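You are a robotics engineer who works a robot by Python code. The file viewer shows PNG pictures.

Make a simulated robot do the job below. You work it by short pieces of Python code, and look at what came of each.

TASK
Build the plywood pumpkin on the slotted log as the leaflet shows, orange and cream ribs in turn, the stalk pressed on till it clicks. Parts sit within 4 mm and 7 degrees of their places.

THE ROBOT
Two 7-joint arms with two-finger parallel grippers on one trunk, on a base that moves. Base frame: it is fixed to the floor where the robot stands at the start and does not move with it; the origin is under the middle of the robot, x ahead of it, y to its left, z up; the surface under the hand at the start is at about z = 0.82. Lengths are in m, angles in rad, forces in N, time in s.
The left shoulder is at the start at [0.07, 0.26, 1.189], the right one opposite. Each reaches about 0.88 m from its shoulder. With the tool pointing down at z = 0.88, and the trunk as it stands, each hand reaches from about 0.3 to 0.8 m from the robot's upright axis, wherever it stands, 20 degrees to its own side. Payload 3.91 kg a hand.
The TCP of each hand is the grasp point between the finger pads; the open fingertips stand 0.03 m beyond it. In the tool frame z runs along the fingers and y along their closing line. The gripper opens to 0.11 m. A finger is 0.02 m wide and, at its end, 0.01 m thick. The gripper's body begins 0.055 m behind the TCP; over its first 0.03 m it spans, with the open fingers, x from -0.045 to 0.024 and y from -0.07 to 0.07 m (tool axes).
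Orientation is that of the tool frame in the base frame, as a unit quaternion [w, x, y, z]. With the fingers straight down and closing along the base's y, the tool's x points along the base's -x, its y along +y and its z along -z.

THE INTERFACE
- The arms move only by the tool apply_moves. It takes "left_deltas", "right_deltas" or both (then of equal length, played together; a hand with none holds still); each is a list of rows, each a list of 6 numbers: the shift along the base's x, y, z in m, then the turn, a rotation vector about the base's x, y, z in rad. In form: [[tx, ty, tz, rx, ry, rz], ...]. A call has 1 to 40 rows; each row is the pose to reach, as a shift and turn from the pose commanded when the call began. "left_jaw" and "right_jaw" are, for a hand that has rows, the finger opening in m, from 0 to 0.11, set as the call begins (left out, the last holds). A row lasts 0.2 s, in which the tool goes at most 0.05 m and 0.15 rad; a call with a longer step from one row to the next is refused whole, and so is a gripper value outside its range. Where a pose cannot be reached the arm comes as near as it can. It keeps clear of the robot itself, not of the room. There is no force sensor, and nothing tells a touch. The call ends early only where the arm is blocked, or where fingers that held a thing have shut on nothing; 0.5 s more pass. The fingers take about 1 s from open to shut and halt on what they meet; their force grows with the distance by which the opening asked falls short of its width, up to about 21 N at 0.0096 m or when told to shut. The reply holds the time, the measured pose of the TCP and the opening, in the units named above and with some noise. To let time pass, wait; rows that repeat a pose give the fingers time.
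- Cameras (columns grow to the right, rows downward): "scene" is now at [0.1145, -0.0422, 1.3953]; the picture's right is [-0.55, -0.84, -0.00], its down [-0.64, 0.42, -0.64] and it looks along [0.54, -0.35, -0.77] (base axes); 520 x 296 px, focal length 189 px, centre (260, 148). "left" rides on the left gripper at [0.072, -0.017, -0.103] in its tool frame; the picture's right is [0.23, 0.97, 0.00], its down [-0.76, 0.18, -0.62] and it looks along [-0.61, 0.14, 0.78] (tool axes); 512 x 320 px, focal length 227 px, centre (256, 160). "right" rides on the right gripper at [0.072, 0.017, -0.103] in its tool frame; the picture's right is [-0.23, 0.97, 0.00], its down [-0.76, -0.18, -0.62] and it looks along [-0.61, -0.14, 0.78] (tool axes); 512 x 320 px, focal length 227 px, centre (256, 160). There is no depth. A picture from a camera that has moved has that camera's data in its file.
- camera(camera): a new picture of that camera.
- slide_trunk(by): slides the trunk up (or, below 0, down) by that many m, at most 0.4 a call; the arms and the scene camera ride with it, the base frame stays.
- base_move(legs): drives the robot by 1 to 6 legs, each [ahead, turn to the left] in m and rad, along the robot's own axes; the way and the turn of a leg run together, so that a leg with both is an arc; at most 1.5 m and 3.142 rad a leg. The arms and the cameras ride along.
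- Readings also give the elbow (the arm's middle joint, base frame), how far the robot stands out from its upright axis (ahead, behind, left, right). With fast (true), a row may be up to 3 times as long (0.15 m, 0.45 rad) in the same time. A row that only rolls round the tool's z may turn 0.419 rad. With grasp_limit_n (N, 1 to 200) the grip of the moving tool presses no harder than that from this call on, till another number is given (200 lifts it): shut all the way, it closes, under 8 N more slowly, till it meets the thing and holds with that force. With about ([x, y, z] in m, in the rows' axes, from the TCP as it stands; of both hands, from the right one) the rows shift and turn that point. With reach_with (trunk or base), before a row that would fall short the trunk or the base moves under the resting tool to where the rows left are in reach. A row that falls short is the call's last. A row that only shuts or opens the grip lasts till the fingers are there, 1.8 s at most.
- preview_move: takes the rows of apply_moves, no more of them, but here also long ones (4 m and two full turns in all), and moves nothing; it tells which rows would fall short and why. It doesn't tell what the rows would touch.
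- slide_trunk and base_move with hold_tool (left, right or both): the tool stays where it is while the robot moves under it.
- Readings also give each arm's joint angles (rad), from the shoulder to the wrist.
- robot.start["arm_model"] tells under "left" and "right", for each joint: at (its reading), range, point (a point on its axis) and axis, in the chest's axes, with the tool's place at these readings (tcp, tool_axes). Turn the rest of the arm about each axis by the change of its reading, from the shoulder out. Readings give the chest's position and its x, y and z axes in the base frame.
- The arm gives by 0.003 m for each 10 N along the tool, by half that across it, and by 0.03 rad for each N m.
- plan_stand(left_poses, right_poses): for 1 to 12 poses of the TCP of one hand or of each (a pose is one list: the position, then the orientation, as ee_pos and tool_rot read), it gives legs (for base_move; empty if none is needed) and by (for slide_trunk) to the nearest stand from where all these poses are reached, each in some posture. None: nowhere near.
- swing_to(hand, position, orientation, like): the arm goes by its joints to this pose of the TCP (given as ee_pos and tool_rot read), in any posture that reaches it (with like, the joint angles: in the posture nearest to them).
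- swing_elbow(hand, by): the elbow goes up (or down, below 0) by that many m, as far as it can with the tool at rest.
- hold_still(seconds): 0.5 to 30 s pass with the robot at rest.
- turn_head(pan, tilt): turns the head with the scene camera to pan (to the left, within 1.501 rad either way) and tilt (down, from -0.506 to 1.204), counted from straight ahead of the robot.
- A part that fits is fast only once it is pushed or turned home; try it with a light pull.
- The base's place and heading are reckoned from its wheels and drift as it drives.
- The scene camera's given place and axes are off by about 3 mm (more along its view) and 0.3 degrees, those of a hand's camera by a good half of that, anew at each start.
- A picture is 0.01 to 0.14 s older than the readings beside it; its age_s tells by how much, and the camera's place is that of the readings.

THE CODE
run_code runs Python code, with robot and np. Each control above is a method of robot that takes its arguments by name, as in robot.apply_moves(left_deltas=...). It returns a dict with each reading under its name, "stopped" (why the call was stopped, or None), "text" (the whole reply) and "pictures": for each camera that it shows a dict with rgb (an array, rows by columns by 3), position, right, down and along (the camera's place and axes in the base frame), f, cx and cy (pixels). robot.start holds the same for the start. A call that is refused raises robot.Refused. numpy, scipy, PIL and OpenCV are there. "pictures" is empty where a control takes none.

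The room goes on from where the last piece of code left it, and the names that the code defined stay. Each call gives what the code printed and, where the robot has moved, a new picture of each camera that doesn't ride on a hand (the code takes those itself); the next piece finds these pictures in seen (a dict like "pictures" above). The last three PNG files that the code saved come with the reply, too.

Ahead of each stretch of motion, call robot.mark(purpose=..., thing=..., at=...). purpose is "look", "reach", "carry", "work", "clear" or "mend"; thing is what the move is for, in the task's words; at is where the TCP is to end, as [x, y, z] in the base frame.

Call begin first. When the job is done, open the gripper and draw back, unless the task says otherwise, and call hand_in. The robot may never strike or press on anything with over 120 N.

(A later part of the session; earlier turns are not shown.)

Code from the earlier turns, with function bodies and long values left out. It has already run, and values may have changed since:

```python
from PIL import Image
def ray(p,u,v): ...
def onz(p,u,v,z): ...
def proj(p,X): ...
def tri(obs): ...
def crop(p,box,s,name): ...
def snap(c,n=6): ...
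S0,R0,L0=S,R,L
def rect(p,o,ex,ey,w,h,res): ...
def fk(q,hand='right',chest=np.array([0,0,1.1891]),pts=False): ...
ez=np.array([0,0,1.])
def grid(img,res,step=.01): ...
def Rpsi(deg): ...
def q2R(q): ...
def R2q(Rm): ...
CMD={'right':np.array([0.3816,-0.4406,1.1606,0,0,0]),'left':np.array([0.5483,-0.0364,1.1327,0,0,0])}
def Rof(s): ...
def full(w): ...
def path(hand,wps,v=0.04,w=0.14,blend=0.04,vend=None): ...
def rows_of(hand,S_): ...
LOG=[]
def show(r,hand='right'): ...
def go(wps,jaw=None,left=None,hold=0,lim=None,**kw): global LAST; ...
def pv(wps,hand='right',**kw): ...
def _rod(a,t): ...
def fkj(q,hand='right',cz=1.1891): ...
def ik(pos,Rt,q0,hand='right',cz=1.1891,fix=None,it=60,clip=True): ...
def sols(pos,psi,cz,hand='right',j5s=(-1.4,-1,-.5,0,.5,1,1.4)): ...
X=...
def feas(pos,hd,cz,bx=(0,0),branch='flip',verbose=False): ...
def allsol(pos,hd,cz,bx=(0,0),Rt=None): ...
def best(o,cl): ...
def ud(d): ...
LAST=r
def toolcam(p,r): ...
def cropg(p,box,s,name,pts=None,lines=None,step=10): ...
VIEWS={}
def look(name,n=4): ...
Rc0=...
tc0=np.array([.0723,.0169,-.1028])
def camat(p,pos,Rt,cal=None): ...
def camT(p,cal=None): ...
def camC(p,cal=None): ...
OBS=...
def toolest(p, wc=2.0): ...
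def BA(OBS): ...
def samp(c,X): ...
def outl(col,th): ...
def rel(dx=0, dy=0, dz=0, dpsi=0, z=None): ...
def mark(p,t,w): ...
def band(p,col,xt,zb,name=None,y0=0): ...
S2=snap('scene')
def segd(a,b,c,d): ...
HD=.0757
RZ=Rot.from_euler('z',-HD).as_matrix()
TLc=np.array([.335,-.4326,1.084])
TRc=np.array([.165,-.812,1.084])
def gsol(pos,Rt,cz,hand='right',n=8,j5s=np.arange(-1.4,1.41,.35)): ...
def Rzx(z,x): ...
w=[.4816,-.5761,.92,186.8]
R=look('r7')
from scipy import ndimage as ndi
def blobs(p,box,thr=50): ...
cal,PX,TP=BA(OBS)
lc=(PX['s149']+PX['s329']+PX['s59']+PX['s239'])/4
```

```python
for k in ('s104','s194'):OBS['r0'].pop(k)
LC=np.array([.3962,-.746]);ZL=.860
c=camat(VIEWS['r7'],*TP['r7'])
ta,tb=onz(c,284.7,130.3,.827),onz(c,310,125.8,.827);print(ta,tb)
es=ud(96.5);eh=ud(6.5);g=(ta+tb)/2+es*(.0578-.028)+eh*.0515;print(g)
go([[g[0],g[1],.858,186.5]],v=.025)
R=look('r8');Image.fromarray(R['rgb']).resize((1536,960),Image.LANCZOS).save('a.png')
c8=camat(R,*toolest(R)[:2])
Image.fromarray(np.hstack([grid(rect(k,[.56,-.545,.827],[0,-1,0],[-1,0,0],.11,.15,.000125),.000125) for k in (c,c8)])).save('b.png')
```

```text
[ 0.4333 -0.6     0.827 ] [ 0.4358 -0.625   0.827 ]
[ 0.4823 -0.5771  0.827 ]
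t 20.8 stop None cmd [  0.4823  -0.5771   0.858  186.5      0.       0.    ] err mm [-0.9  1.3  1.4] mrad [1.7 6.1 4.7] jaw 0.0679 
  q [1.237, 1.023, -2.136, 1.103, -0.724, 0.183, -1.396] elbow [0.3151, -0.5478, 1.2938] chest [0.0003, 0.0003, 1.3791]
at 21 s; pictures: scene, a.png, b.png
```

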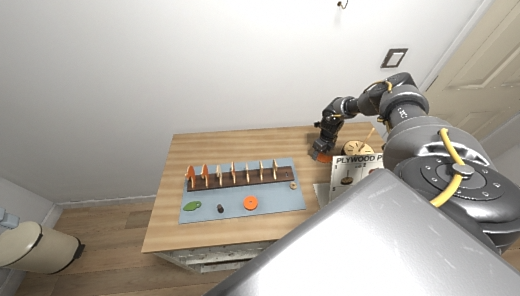

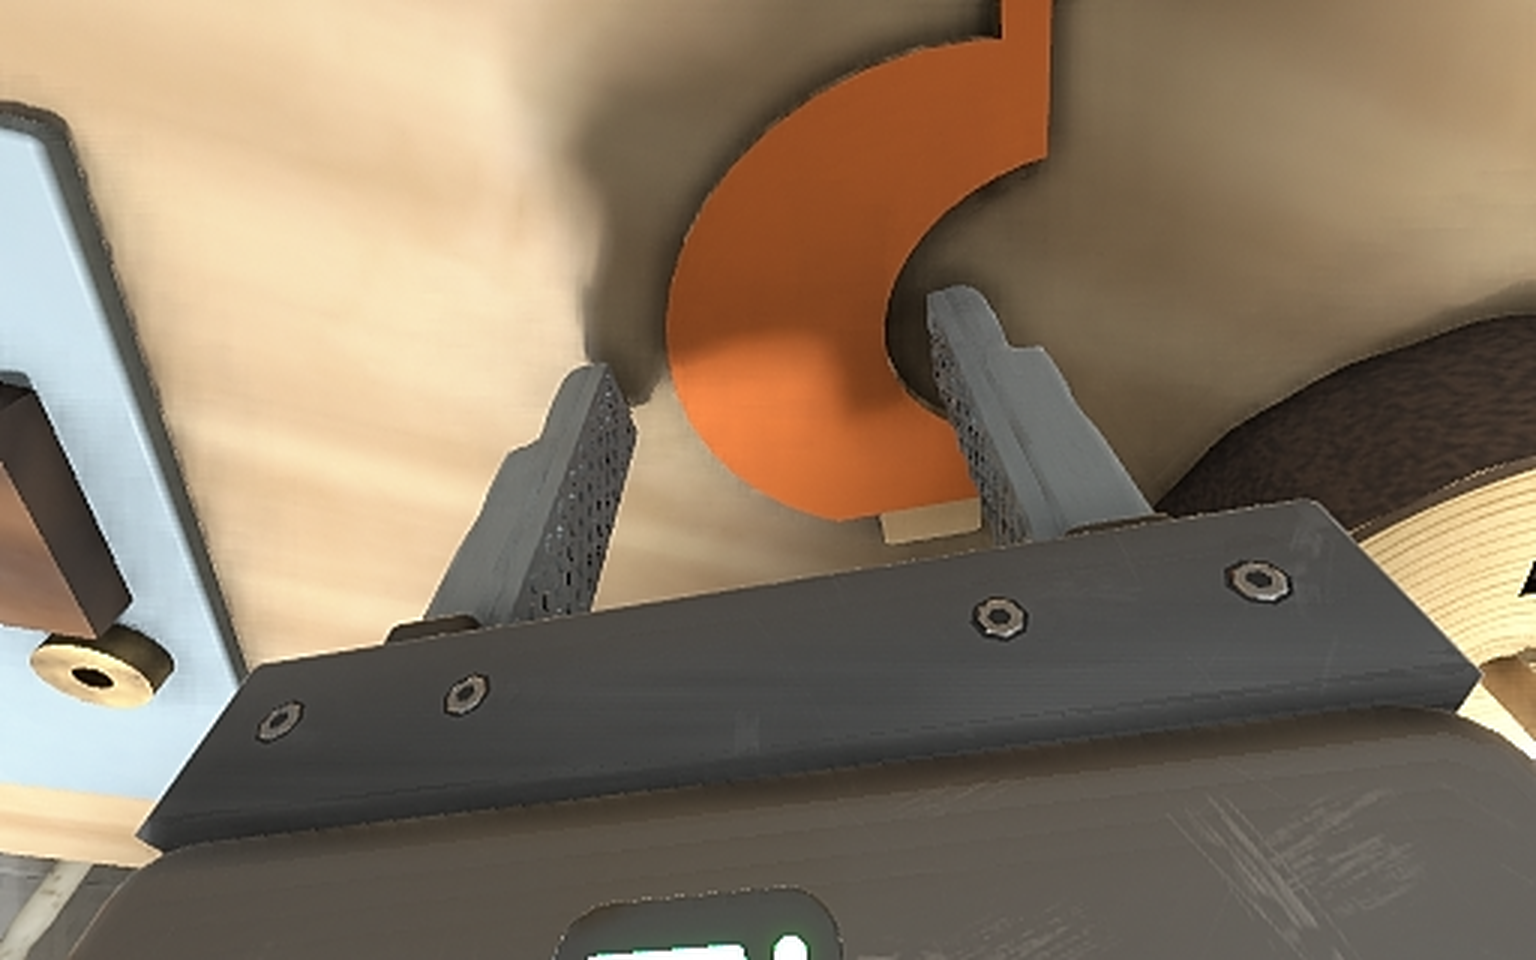

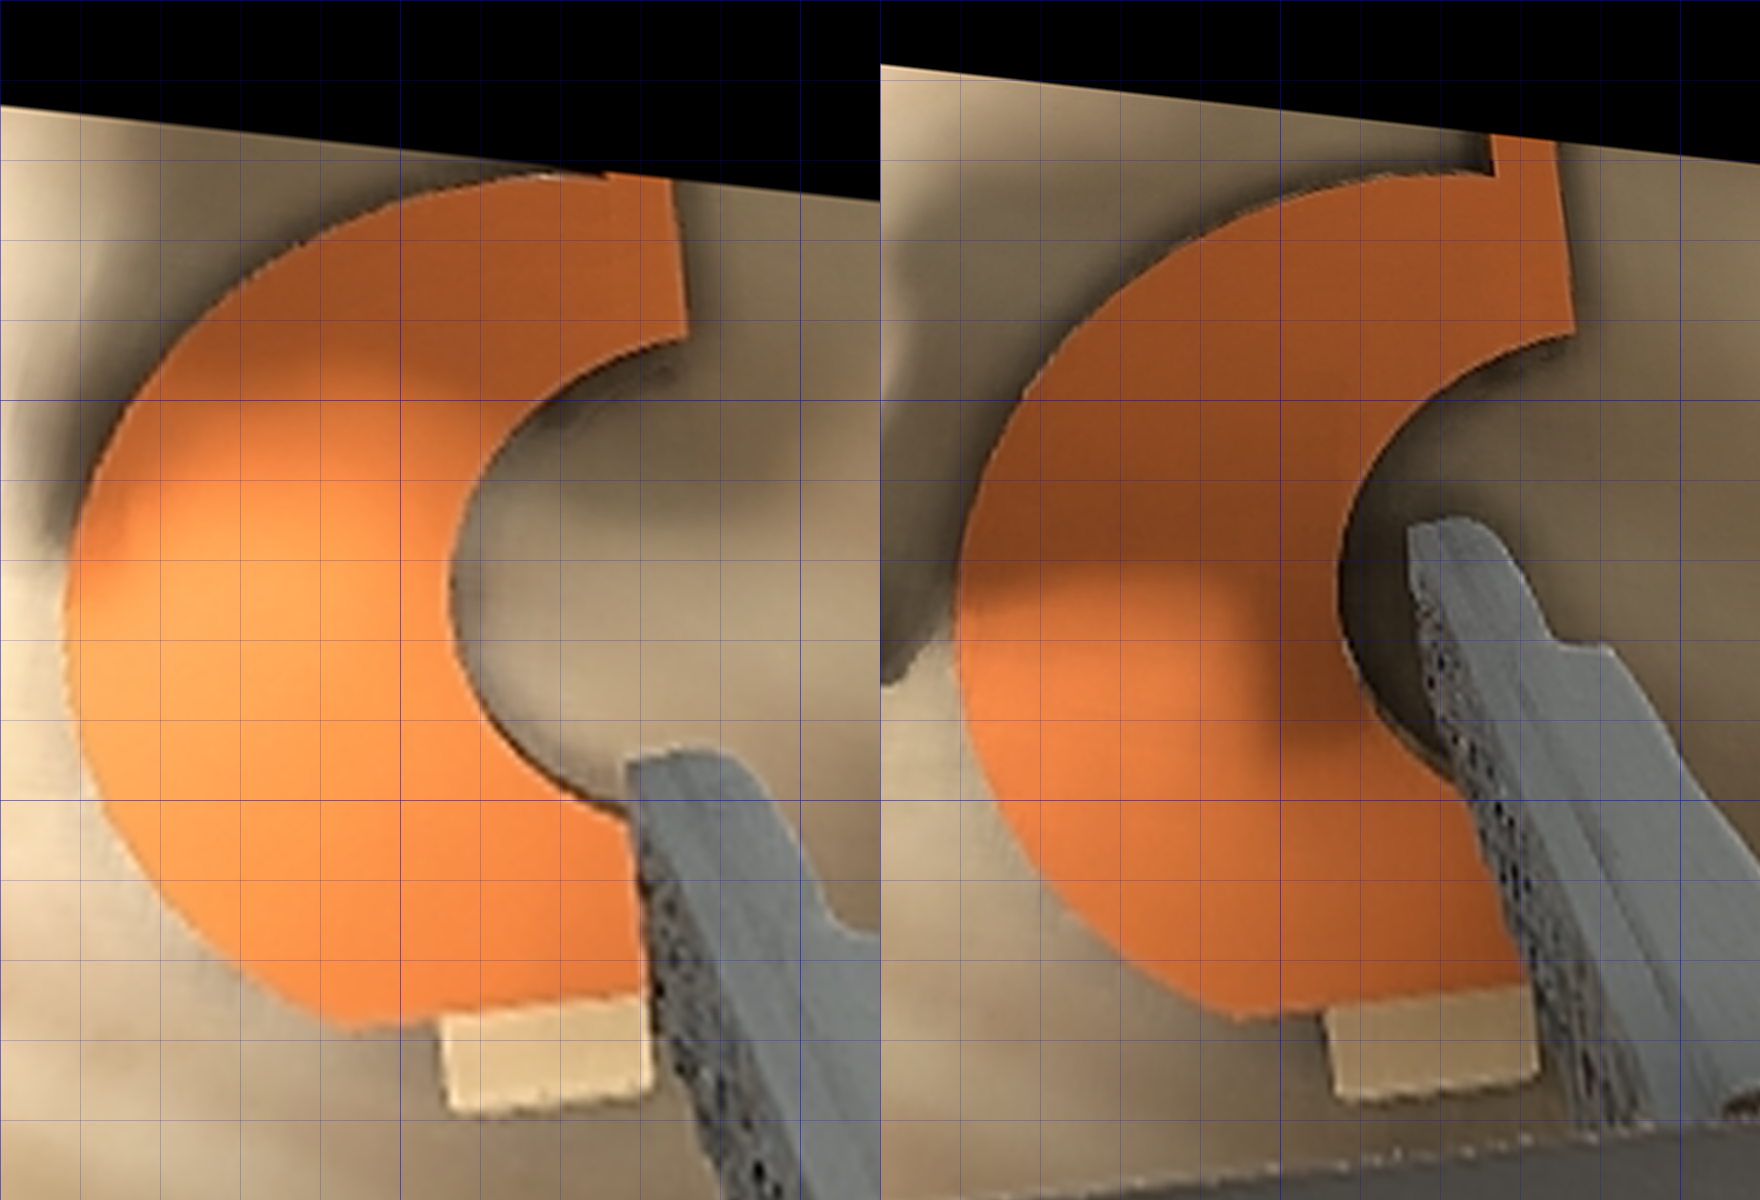

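```python
al=-22;be=20
HR=np.array([.43,-.25,1.04]);ehH=ud(al);esH=ud(al+90)
HL=HR+.010*esH-.0315*ehH-.0275*ez;zl=ud(al-90+be)
print(HL,LAST['left_joint angles'])
def gsolL(pos,Rt):
    for q,J in gsol(pos,Rt,1.379,'left',n=6):print('  ',np.round(q,2),np.round(J[3],2),np.round(J[4],2))
for nm,x in (('cam far',ud(al+be)),('cam up',ez),('cam near',-ud(al+be)),('cam down',-ez)):
    print(nm);gsolL(HL,Rzx(zl,x))
```

```text
[ 0.4045 -0.2289  1.0125] [2.428, 0.752, -2.162, 2.164, -1.272, 0.517, 2.876]
cam far
   [ 0.39 -0.27 -0.58  1.06 -1.05  0.02 -1.61] [0.22 0.16 1.06] [0.41 0.04 1.01]
   [ 0.51 -0.13 -0.99  1.16 -0.7   0.24 -1.31] [0.25 0.21 1.06] [0.41 0.04 1.03]
   [ 0.65 -0.05 -1.33  1.22 -0.35  0.35 -1.04] [0.29 0.23 1.08] [0.4  0.03 1.04]
   [ 0.79 -0.04 -1.65  1.24  0.    0.38 -0.78] [0.32 0.24 1.11] [0.39 0.03 1.03]
   [ 0.93 -0.07 -1.97  1.22  0.35  0.35 -0.52] [0.35 0.23 1.15] [0.39 0.03 1.03]
   [ 1.06 -0.17 -2.3   1.16  0.7   0.24 -0.25] [0.37 0.2  1.18] [0.4  0.04 1.02]
cam up
   [ 0.39 -0.27 -0.58  1.06 -1.05  0.02  3.1 ] [0.22 0.16 1.06] [0.41 0.04 1.01]
   [ 0.51 -0.13 -0.99  1.16 -0.7   0.24 -2.88] [0.25 0.21 1.06] [0.41 0.04 1.03]
   [ 0.65 -0.05 -1.33  1.22 -0.35  0.35 -2.61] [0.29 0.23 1.08] [0.4  0.03 1.04]
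   [ 0.79 -0.04 -1.65  1.24  0.    0.38 -2.35] [0.32 0.24 1.11] [0.39 0.03 1.03]
   [ 0.93 -0.07 -1.97  1.22  0.35  0.35 -2.09] [0.35 0.23 1.15] [0.39 0.03 1.03]
   [ 1.06 -0.17 -2.3   1.16  0.7   0.24 -1.82] [0.37 0.2  1.18] [0.4  0.04 1.02]
cam near
   [ 0.39 -0.27 -0.58  1.06 -1.05  0.02  1.53] [0.22 0.16 1.06] [0.41 0.04 1.01]
   [ 0.51 -0.13 -0.99  1.16 -0.7   0.24  1.83] [0.25 0.21 1.06] [0.41 0.04 1.03]
   [ 0.65 -0.05 -1.33  1.22 -0.35  0.35  2.1 ] [0.29 0.23 1.08] [0.4  0.03 1.04]
   [ 0.79 -0.04 -1.65  1.24  0.    0.38  2.36] [0.32 0.24 1.11] [0.39 0.03 1.03]
   [ 0.93 -0.07 -1.97  1.22  0.35  0.35  2.62] [0.35 0.23 1.15] [0.39 0.03 1.03]
   [ 1.06 -0.17 -2.3   1.16  0.7   0.24  2.89] [0.37 0.2  1.18] [0.4  0.04 1.02]
cam down
   [ 0.39 -0.27 -0.58  1.06 -1.05  0.02 -0.04] [0.22 0.16 1.06] [0.41 0.04 1.01]
   [ 0.51 -0.13 -0.99  1.16 -0.7   0.24  0.26] [0.25 0.21 1.06] [0.41 0.04 1.03]
   [ 0.65 -0.05 -1.33  1.22 -0.35  0.35  0.53] [0.29 0.23 1.08] [0.4  0.03 1.04]
   [ 0.79 -0.04 -1.65  1.24  0.    0.38  0.79] [0.32 0.24 1.11] [0.39 0.03 1.03]
   [ 0.93 -0.07 -1.97  1.22  0.35  0.35  1.05] [0.35 0.23 1.15] [0.39 0.03 1.03]
   [ 1.06 -0.17 -2.3   1.16  0.7   0.24  1.32] [0.37 0.2  1.18] [0.4  0.04 1.02]
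at 21 s; pictures: none, as the robot has not moved
```

```python
go([rel(0.0005,.0008,z=.8505)],v=.01)
Ra=look('r9')
go([CMD['right']],jaw=0.0,lim=12,hold=1)
Rb=look('r10')
Image.fromarray(np.hstack([cropg(p,(180,0,370,200),4,None) for p in (Ra,Rb)])).save('a.png')
assert LAST['right_gripper_width']>.04
go([rel(z=.875)],v=.012)
R=look('r11');cropg(R,(180,0,370,200),4,'b.png')
```

```text
t 21.6 stop None cmd [  0.4829  -0.5778   0.8505 186.5      0.       0.    ] err mm [ 0.7 -1.8  0.2] mrad [1.8 4.1 4.7] jaw 0.0679 
  q [1.211, 1.005, -2.136, 1.065, -0.703, 0.201, -1.4] elbow [0.3166, -0.5436, 1.2874] chest [0.0003, 0.0002, 1.3791]
t 23.2 stop None cmd [  0.4829  -0.5778   0.8505 186.5      0.       0.    ] err mm [ 1.2 -2.   0.5] mrad [1.8 4.1 2.7] jaw 0.0506 
  q [1.211, 1.004, -2.135, 1.061, -0.705, 0.204, -1.401] elbow [0.3148, -0.5422, 1.2851] chest [0.0001, 0.0004, 1.3791]
t 24.3 stop None cmd [  0.4829  -0.5778   0.875  186.5      0.       0.    ] err mm [ 0.3 -1.1  0.2] mrad [1.8 4.1 4.7] jaw 0.0506 
  q [1.278, 1.051, -2.131, 1.138, -0.761, 0.173, -1.405] elbow [0.3111, -0.555, 1.2983] chest [0.0003, 0.0003, 1.3791]
at 24 s; pictures: scene, a.png, b.png
```

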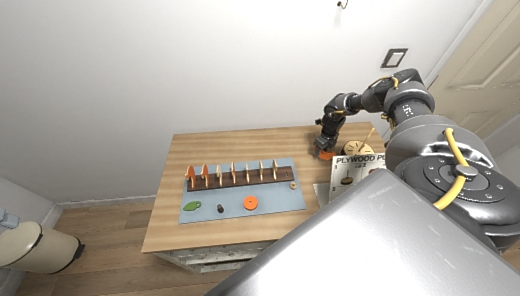

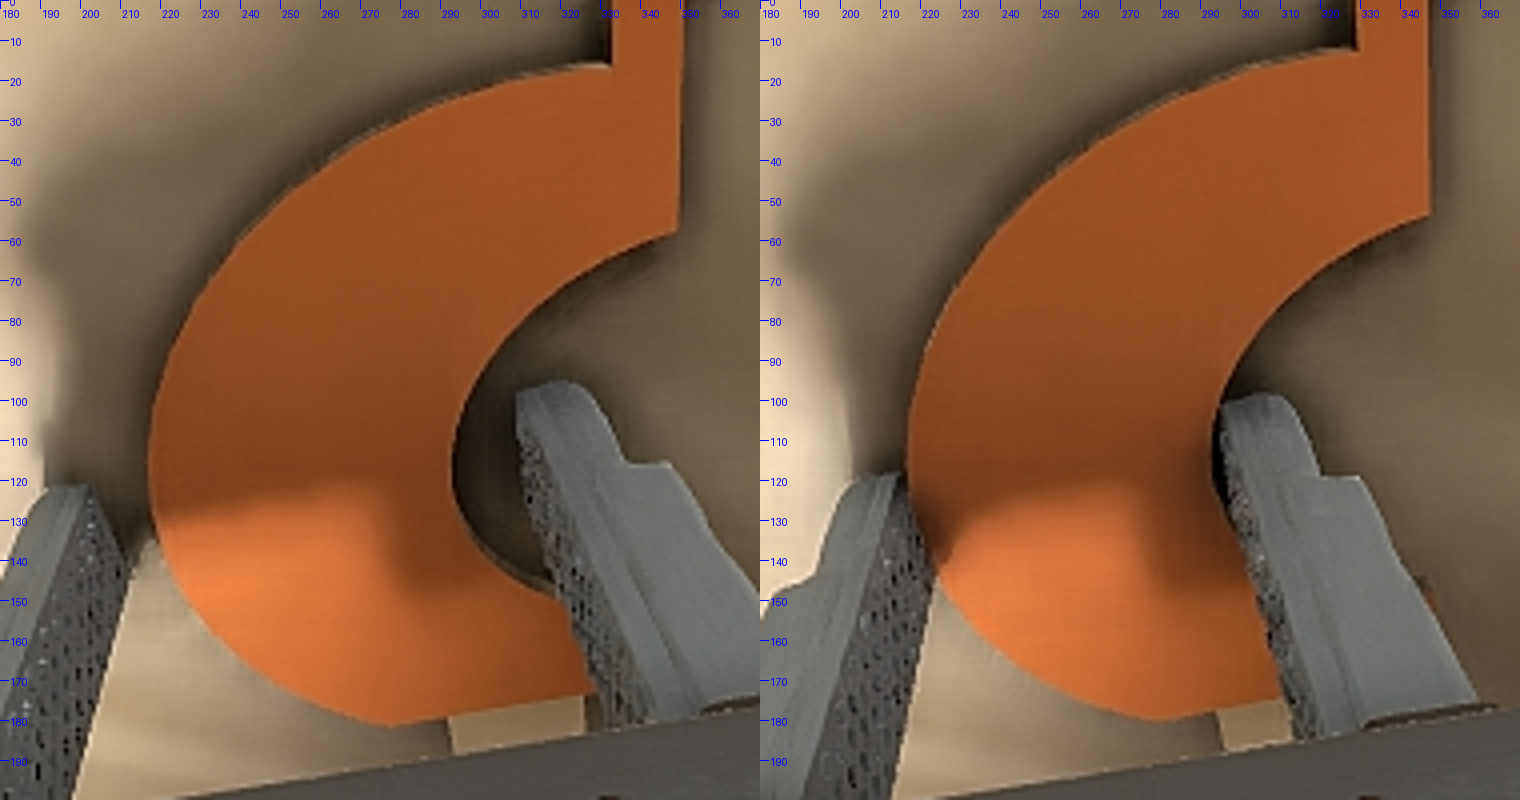

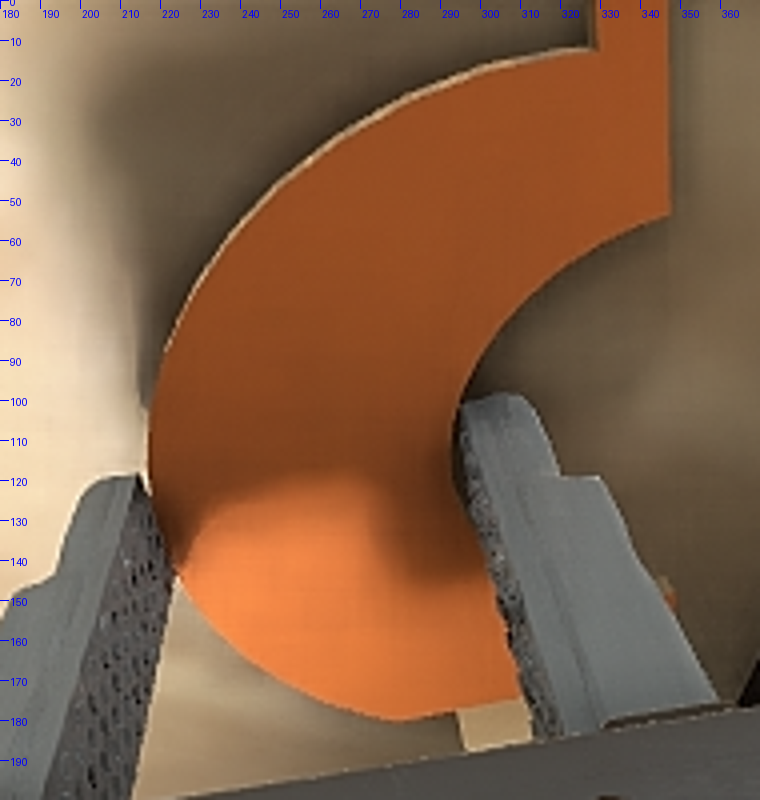

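```python
def go2(right=None,left=None,rjaw=None,ljaw=None,hold=0,lim=None,preview=False,rkw={},lkw={}):
    global LAST
    P_={}
    if right is not None:P_['right']=path('right',right,**rkw)
    if left is not None:P_['left']=path('left',left,**lkw)
    n=max(len(v) for v in P_.values())+hold;a={}
    for h in P_:P_[h]=np.vstack([P_[h]]+[P_[h][-1:]]*(n-len(P_[h])));a[h+'_deltas']=rows_of(h,P_[h])
    if preview:print(n,robot.preview_move(**a)['text']);return
    if rjaw is not None:a['right_jaw']=rjaw
    if ljaw is not None:a['left_jaw']=ljaw
    if lim is not None:a['grasp_limit_n']=lim
    r=robot.apply_moves(**a);LAST=r
    for h in P_:CMD[h]=P_[h][-1].copy();show(r,h)
    LOG.append((CMD['right'].copy(),{k:v for k,v in r.items() if k!='pictures'}))
    if r['stopped']:print(r['text']);raise RuntimeError('stopped')
    return r
ims=[grid(rect(camT(VIEWS[v]),[.075,-.035,.025],[0,1,0],[-1,0,0],.105,.15,.000125),.000125) for v in ('r9','r11')]
Image.fromarray(np.hstack(ims)).save('a.png')
CMD['left']=np.r_[RZ.T@np.array([.43,.31,0])+[0,0,1.29],np.degrees(HD),0,0];print(CMD['left'],LAST['left_ee_pos'])
lean=ud(178)[:2]*np.pi/2
Lpre=np.r_[HL-.065*zl,-2,lean]
Rw=[[.48,-.54,1.0,180],[.47,-.42,1.04,170],[*HR,158]]
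go2(Rw,[Lpre],preview=True,rkw=dict(v=.03))
```

```text
[0.4053 0.3416 1.29   4.3373 0.     0.    ] [0.4043, 0.3427, 1.289]
17 left hand would fall short: row 4, 5, 6, 7, 8, 9, 10, 11, 12, 13 (row 4: joint 5, 7 at its end (1 is at the shoulder); short by 0.031 m and 0.07 rad; another posture of the arm reaches the last pose; with reach_with the robot looks for a place from which the rows are in reach)
at 24 s; pictures: scene, a.png
```

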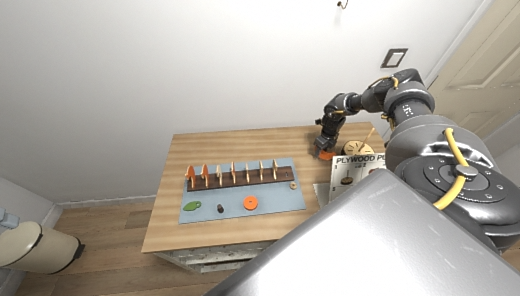

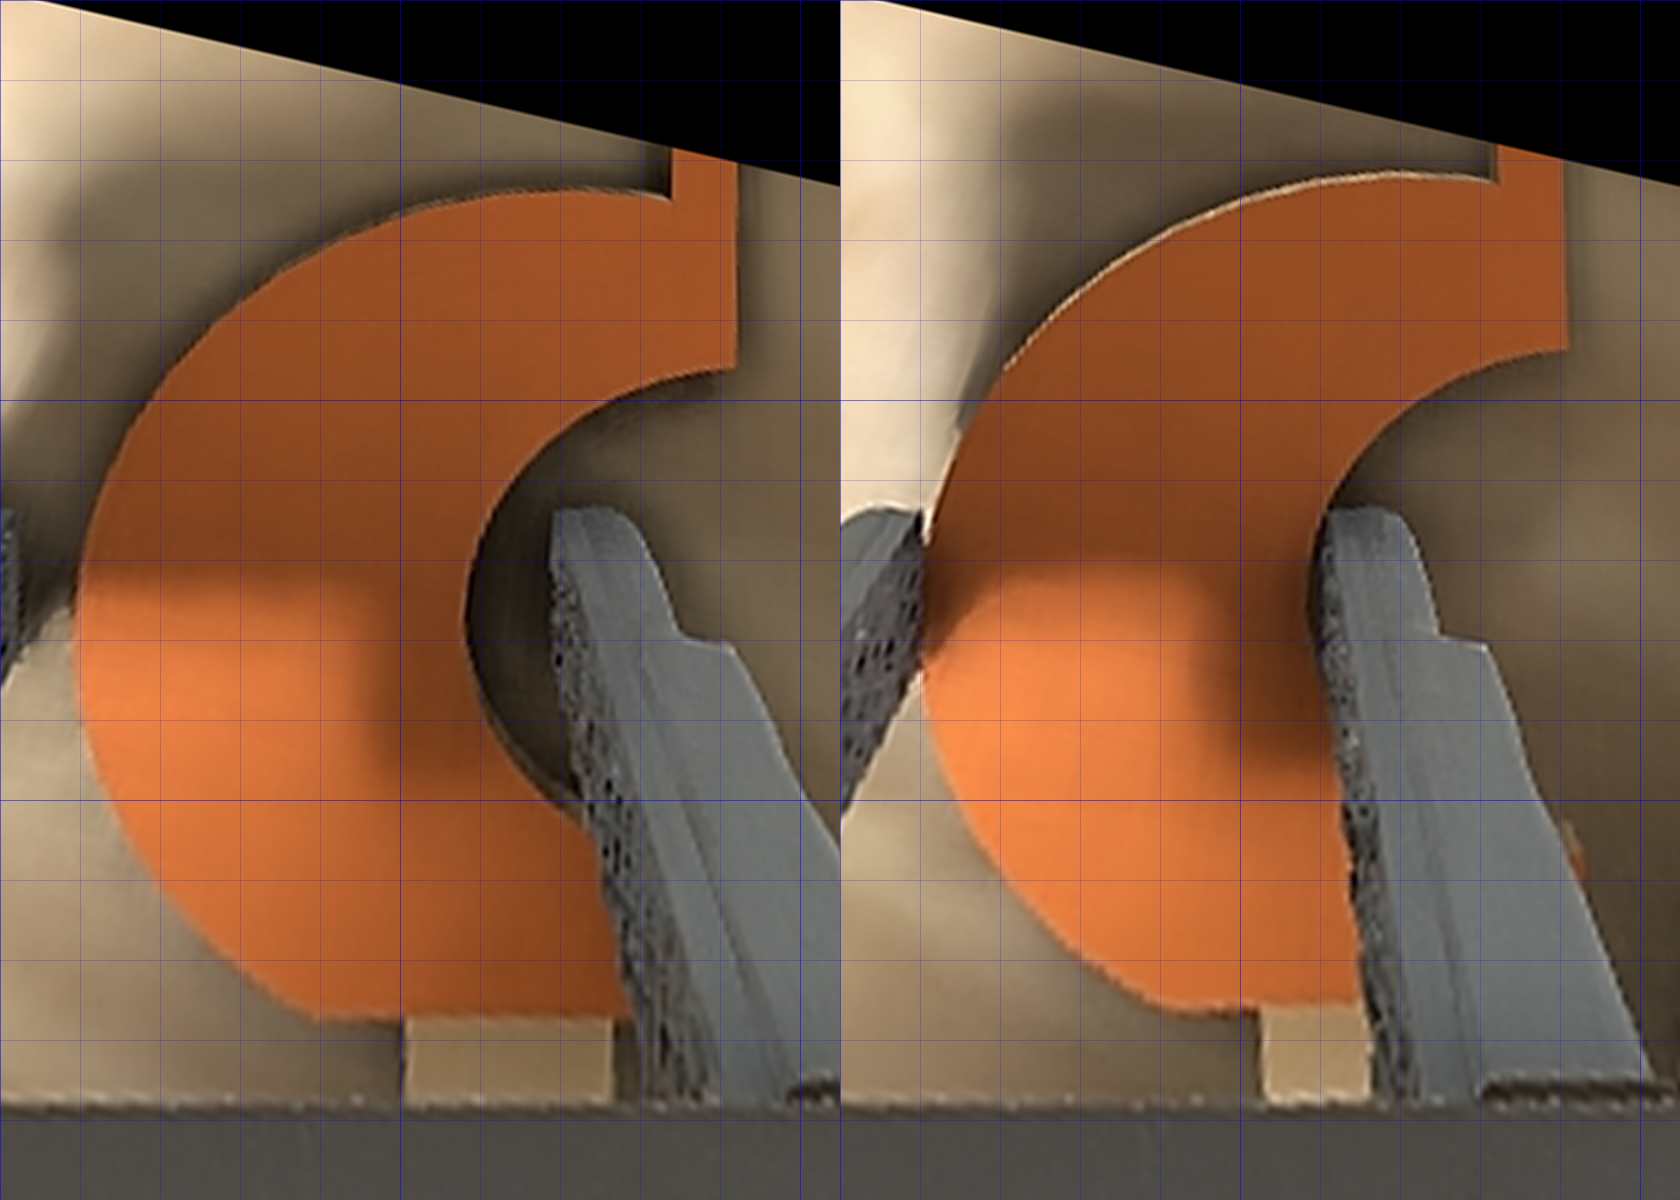

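```python
for f,ps,dx in ((.35,-25,0),(.35,-35,0),(.4,-35,.04),(.5,-45,0)):
    mid=CMD['left']+(Lpre-CMD['left'])*f;mid[3]=ps;mid[0]+=dx
    print(f,ps,dx);go2(Rw,[mid,Lpre,np.r_[HL,-2,lean]],preview=True,rkw=dict(v=.03))
```

```text
0.35 -25 0
18 every row is in reach
0.35 -35 0
19 every row is in reach
0.4 -35 0.04
19 every row is in reach
0.5 -45 0
20 every row is in reach
at 24 s; pictures: scene
```

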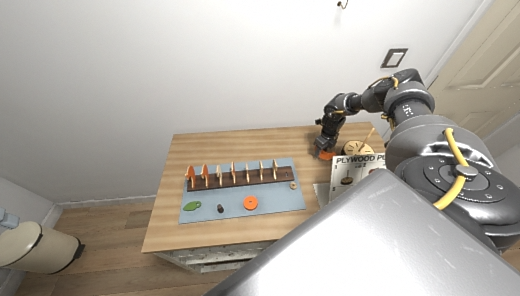

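```python
mid=CMD['left']+(Lpre-CMD['left'])*.35;mid[3]=-28
mark('mend','orange rib',HR)
go2(Rw,[mid,Lpre],ljaw=.026,rkw=dict(v=.03),lkw=dict(blend=.1))
R=look('r12');L=snap('left');L12=L
Image.fromarray(R['rgb']).resize((1280,800),Image.LANCZOS).save('a.png');Image.fromarray(L['rgb']).resize((1280,800),Image.LANCZOS).save('b.png')
```

```text
t 28.2 stop None cmd [  0.43  -0.25   1.04 158.     0.     0.  ] err mm [ 0.   2.  -1.2] mrad [-1.2  4.3  1.7] jaw 0.0506 
  q [1.646, 0.74, -2.005, 2.18, -1.22, -0.166, 0.284] elbow [0.4041, -0.4664, 1.39] chest [0.0007, -0.0, 1.3821]
t 28.2 stop None cmd [ 0.4068 -0.164   1.0125 -2.     -1.5698  0.0548] err mm [-2.1  4.3 -1.1] mrad [-0.1 -4.2 -3.3] jaw 0.0261 
  q [0.883, 0.124, -1.822, 1.395, 0.187, 0.386, 2.473] elbow [0.3357, 0.3032, 1.1337] chest [0.0007, -0.0, 1.3821]
at 28 s; pictures: scene, a.png, b.png
```

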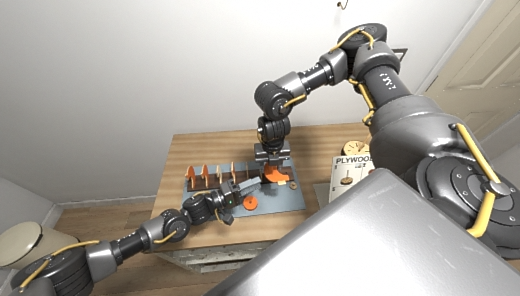

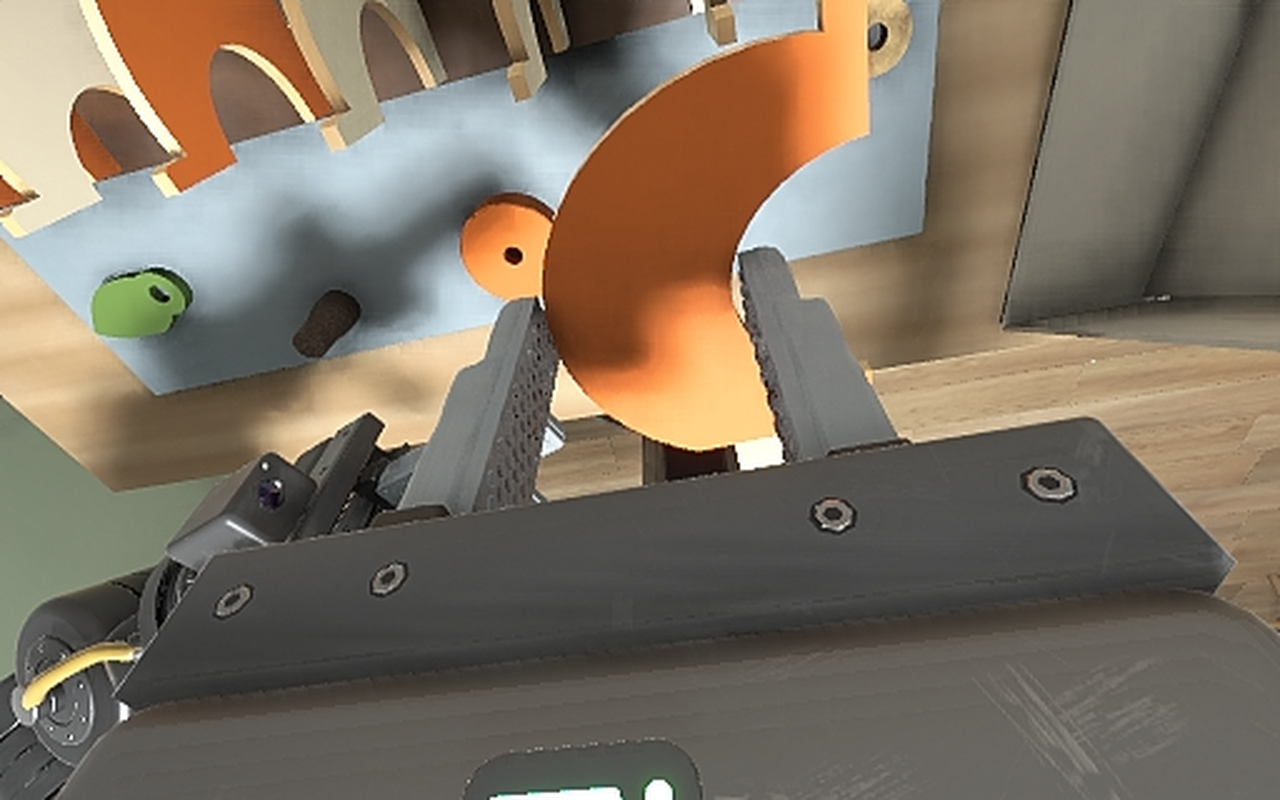

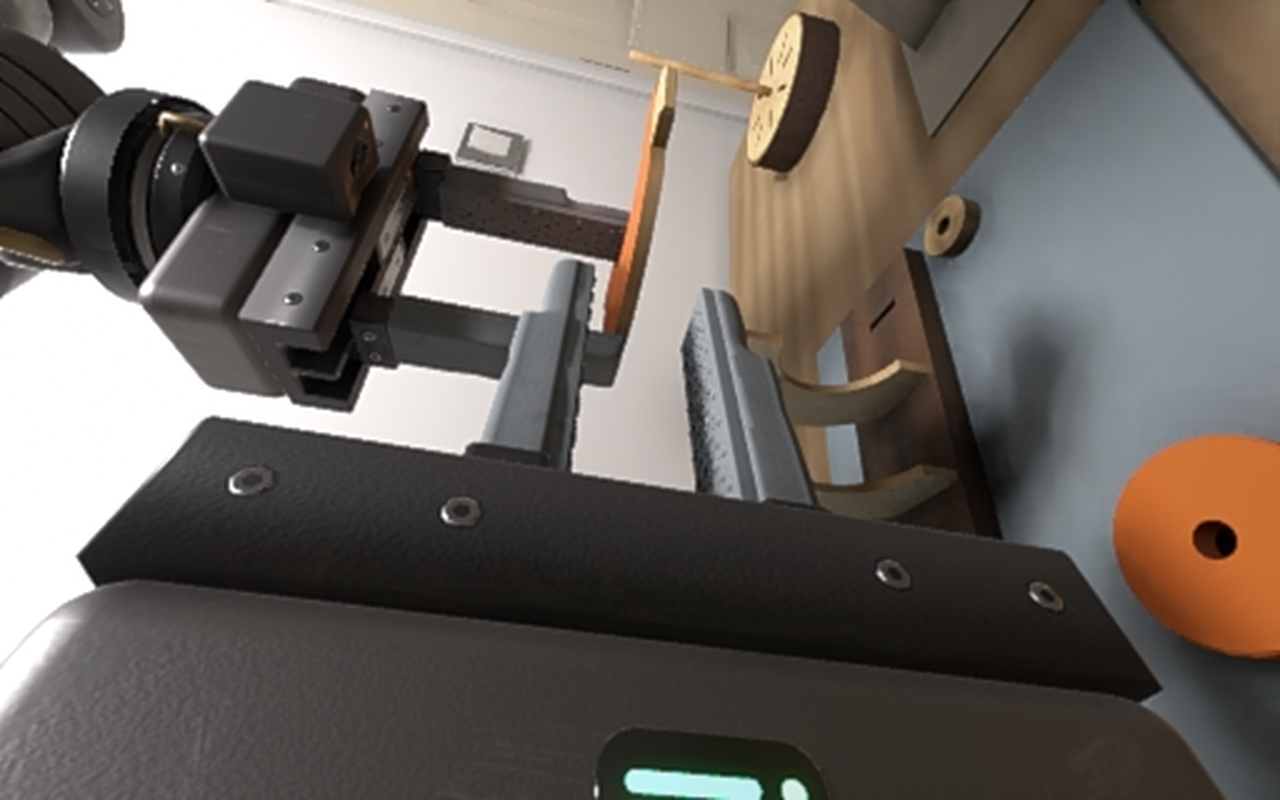

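```python
from scipy.interpolate import CubicSpline
def spl(P,n):
    P=np.array(P,float);t=np.r_[0,np.cumsum(np.linalg.norm(np.diff(P,axis=0),axis=1))];return CubicSpline(t,P)(np.linspace(0,t[-1],n))
# rib frame: s from the inner edge, h from the base (mm)
OUT_O=spl([(8.1,101.8),(19.8,102.9),(42.3,99.7),(62.3,88.7),(72.3,78.5),(79.8,64.5),(82.9,48.9),(81.3,35.8),(72.3,16.4),(62.3,6.2),(52.9,0)],60)
INN=spl([(0,18.2),(12,20.3),(22.3,25.8),(31,35.8),(34.4,49.5),(28.5,67),(17.3,76.6),(0,81.3)],30)
RIB_O=np.vstack([[(0,115),(8.1,115)],OUT_O,[(41.8,0),(41.8,-13),(15.6,-13),(15.6,0),(0,0)],INN,[(0,115)]])/1e3
def ribR(P,zf):  # rib outline -> right tool frame, edge grip
    a=np.radians(1.3);s,h=P[:,0],P[:,1]
    return np.stack([-.0497+h*np.cos(a)-s*np.sin(a),.0578-s*np.cos(a)-h*np.sin(a),np.full(len(P),zf)],1)
pR,RR,_=toolest(R)
W=lambda X:pR+X@RR.T
Rl=Rof(CMD['left'])
fing=lambda p0,y:[p0+Rl@np.array(x) for x in ([.01,y,-.04],[.01,y,.03],[-.01,y,.03],[-.01,y,-.04])]
RcL=np.diag([1,-1,1.])@Rc0@np.diag([-1,1,1.]);tcL=tc0*[1,-1,1]
Rl_=np.array([L['right'],L['down'],L['along']]).T@RcL.T;pl_=L['position']-Rl_@tcL;print('left tcp by picture',pl_,CMD['left'])
cropg(L,(170,10,330,200),7,'a.png',lines=[W(ribR(RIB_O,.025)),(W(ribR(RIB_O,.03)),(255,0,0)),(np.array(fing(pl_,.013)),(0,255,255)),(np.array(fing(pl_,-.013)),(0,255,255))])
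import matplotlib;matplotlib.use('Agg');import matplotlib.pyplot as plt
plt.figure(figsize=(8,8));X=W(ribR(RIB_O,.025));plt.plot(X[:,0],X[:,1])
for sg in (1,-1):
    X=W(np.array([[.01,.0253*sg,0],[.01,.048*sg,0],[-.01,.048*sg,0],[-.01,.0253*sg,0],[.01,.0253*sg,0]]));plt.plot(X[:,0],X[:,1],'k')
X=np.array(fing(HL,0));plt.plot(X[:,0],X[:,1],'r');plt.axis('equal');plt.grid();plt.savefig('b.png')
```

```text
left tcp by picture [ 0.4044 -0.1612  1.0111] [ 0.4068 -0.164   1.0125 -2.     -1.5698  0.0548]
Traceback (most recent call last):
  File "code35", line 19, in <module>
    import matplotlib;matplotlib.use('Agg');import matplotlib.pyplot as plt
    ^^^^^^^^^^^^^^^^^
ModuleNotFoundError: No module named 'matplotlib'
at 28 s; pictures: a.png
```

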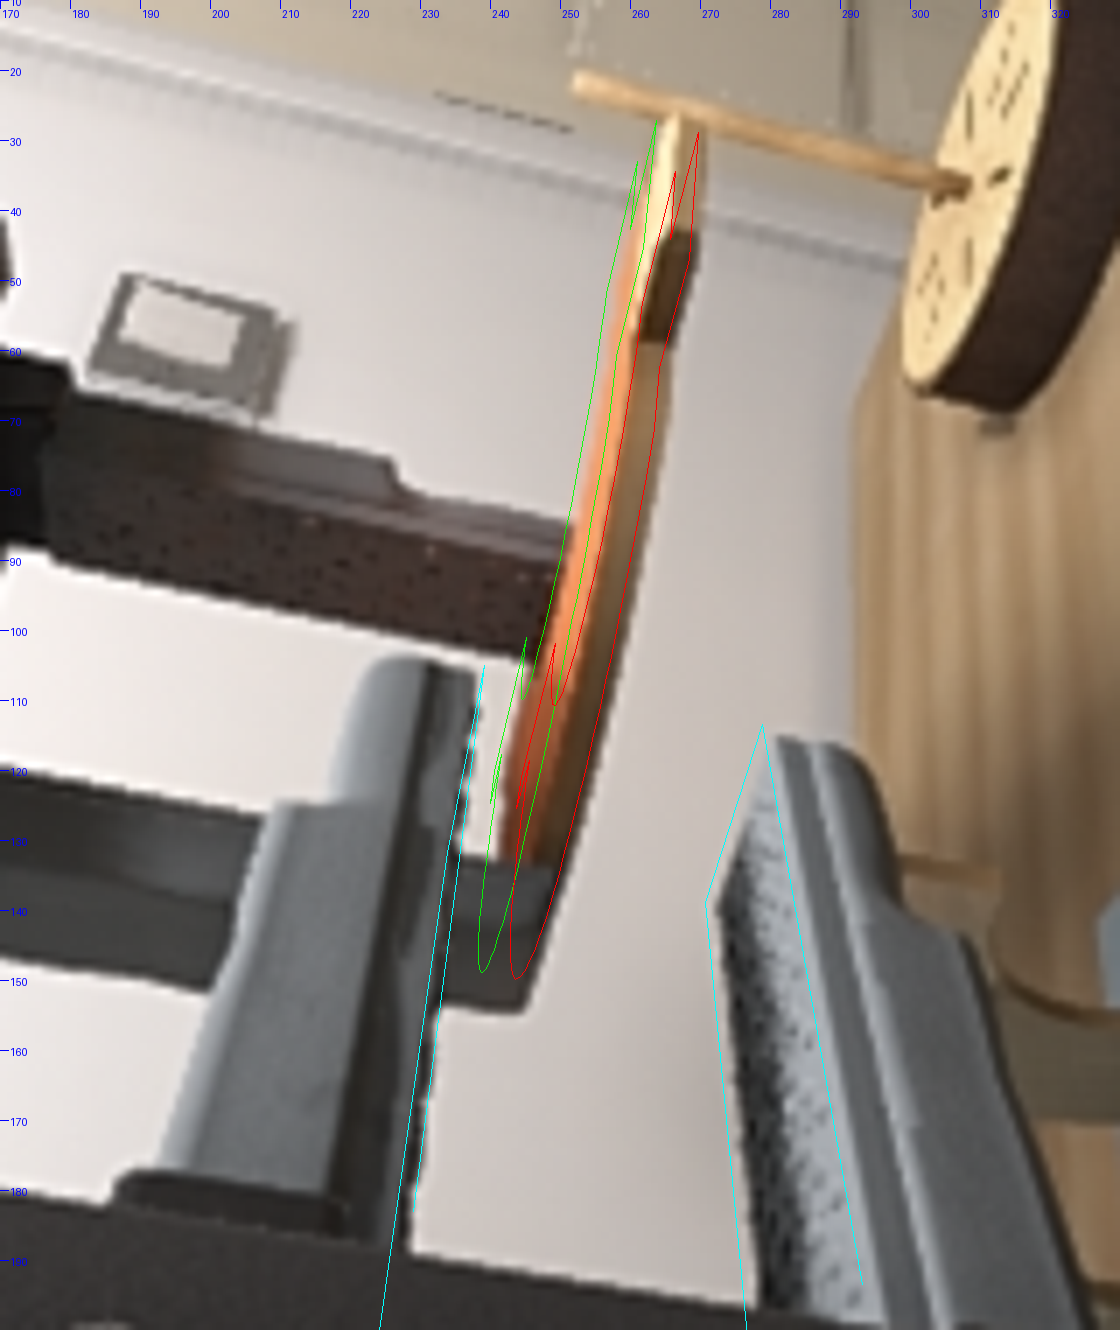

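```python
Lg=np.r_[HL+[.002,-.002,.0005],-2,lean]
mark('mend','orange rib',Lg)
go2(left=[Lg],lkw=dict(v=.025))
R=look('r13');L=snap('left');L13=L
pR,RR,_=toolest(R)
Rl_=np.array([L['right'],L['down'],L['along']]).T@RcL.T;pl_=L['position']-Rl_@tcL;print('left tcp by picture',pl_,LAST['left_ee_pos'],pR,LAST['right_gripper_width'])
box=[W(np.array([[-.045,y,z],[-.045,-y,z],[.024,-y,z],[.024,y,z],[-.045,y,z]])) for y,z in ((.015,-.055),(.015,-.07))]
cropg(L,(60,0,330,200),5,'a.png',lines=[W(ribR(RIB_O,.025)),(W(ribR(RIB_O,.03)),(255,0,0)),(np.array(fing(pl_,.013)),(0,255,255)),(np.array(fing(pl_,-.013)),(0,255,255))])
cropg(R,(100,0,380,220),5,'b.png')
pR,RR,_=toolest(VIEWS['r12'])
cropg(L12,(40,10,200,170),8,'c.png',lines=[W(np.array([[-.045,y,z],[-.045,-y,z],[-.01,-y,z],[-.01,y,z],[-.045,y,z]])) for y,z in ((.015,-.055),(.015,-.07))])
```

```text
t 29.6 stop None cmd [ 0.4065 -0.2309  1.013  -2.     -1.5698  0.0548] err mm [-1.1  2.  -2.7] mrad [-0.1 -4.2 -3.3] jaw 0.0261 
  q [0.85, -0.047, -1.78, 1.223, 0.143, 0.38, 2.468] elbow [0.3313, 0.2378, 1.1265] chest [0.0007, -0.0, 1.3821]
left tcp by picture [ 0.4058 -0.2296  1.0111] [0.4054, -0.2289, 1.0103] [ 0.4302 -0.2491  1.0398] 0.0506
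at 30 s; pictures: scene, a.png, b.png, c.png
```

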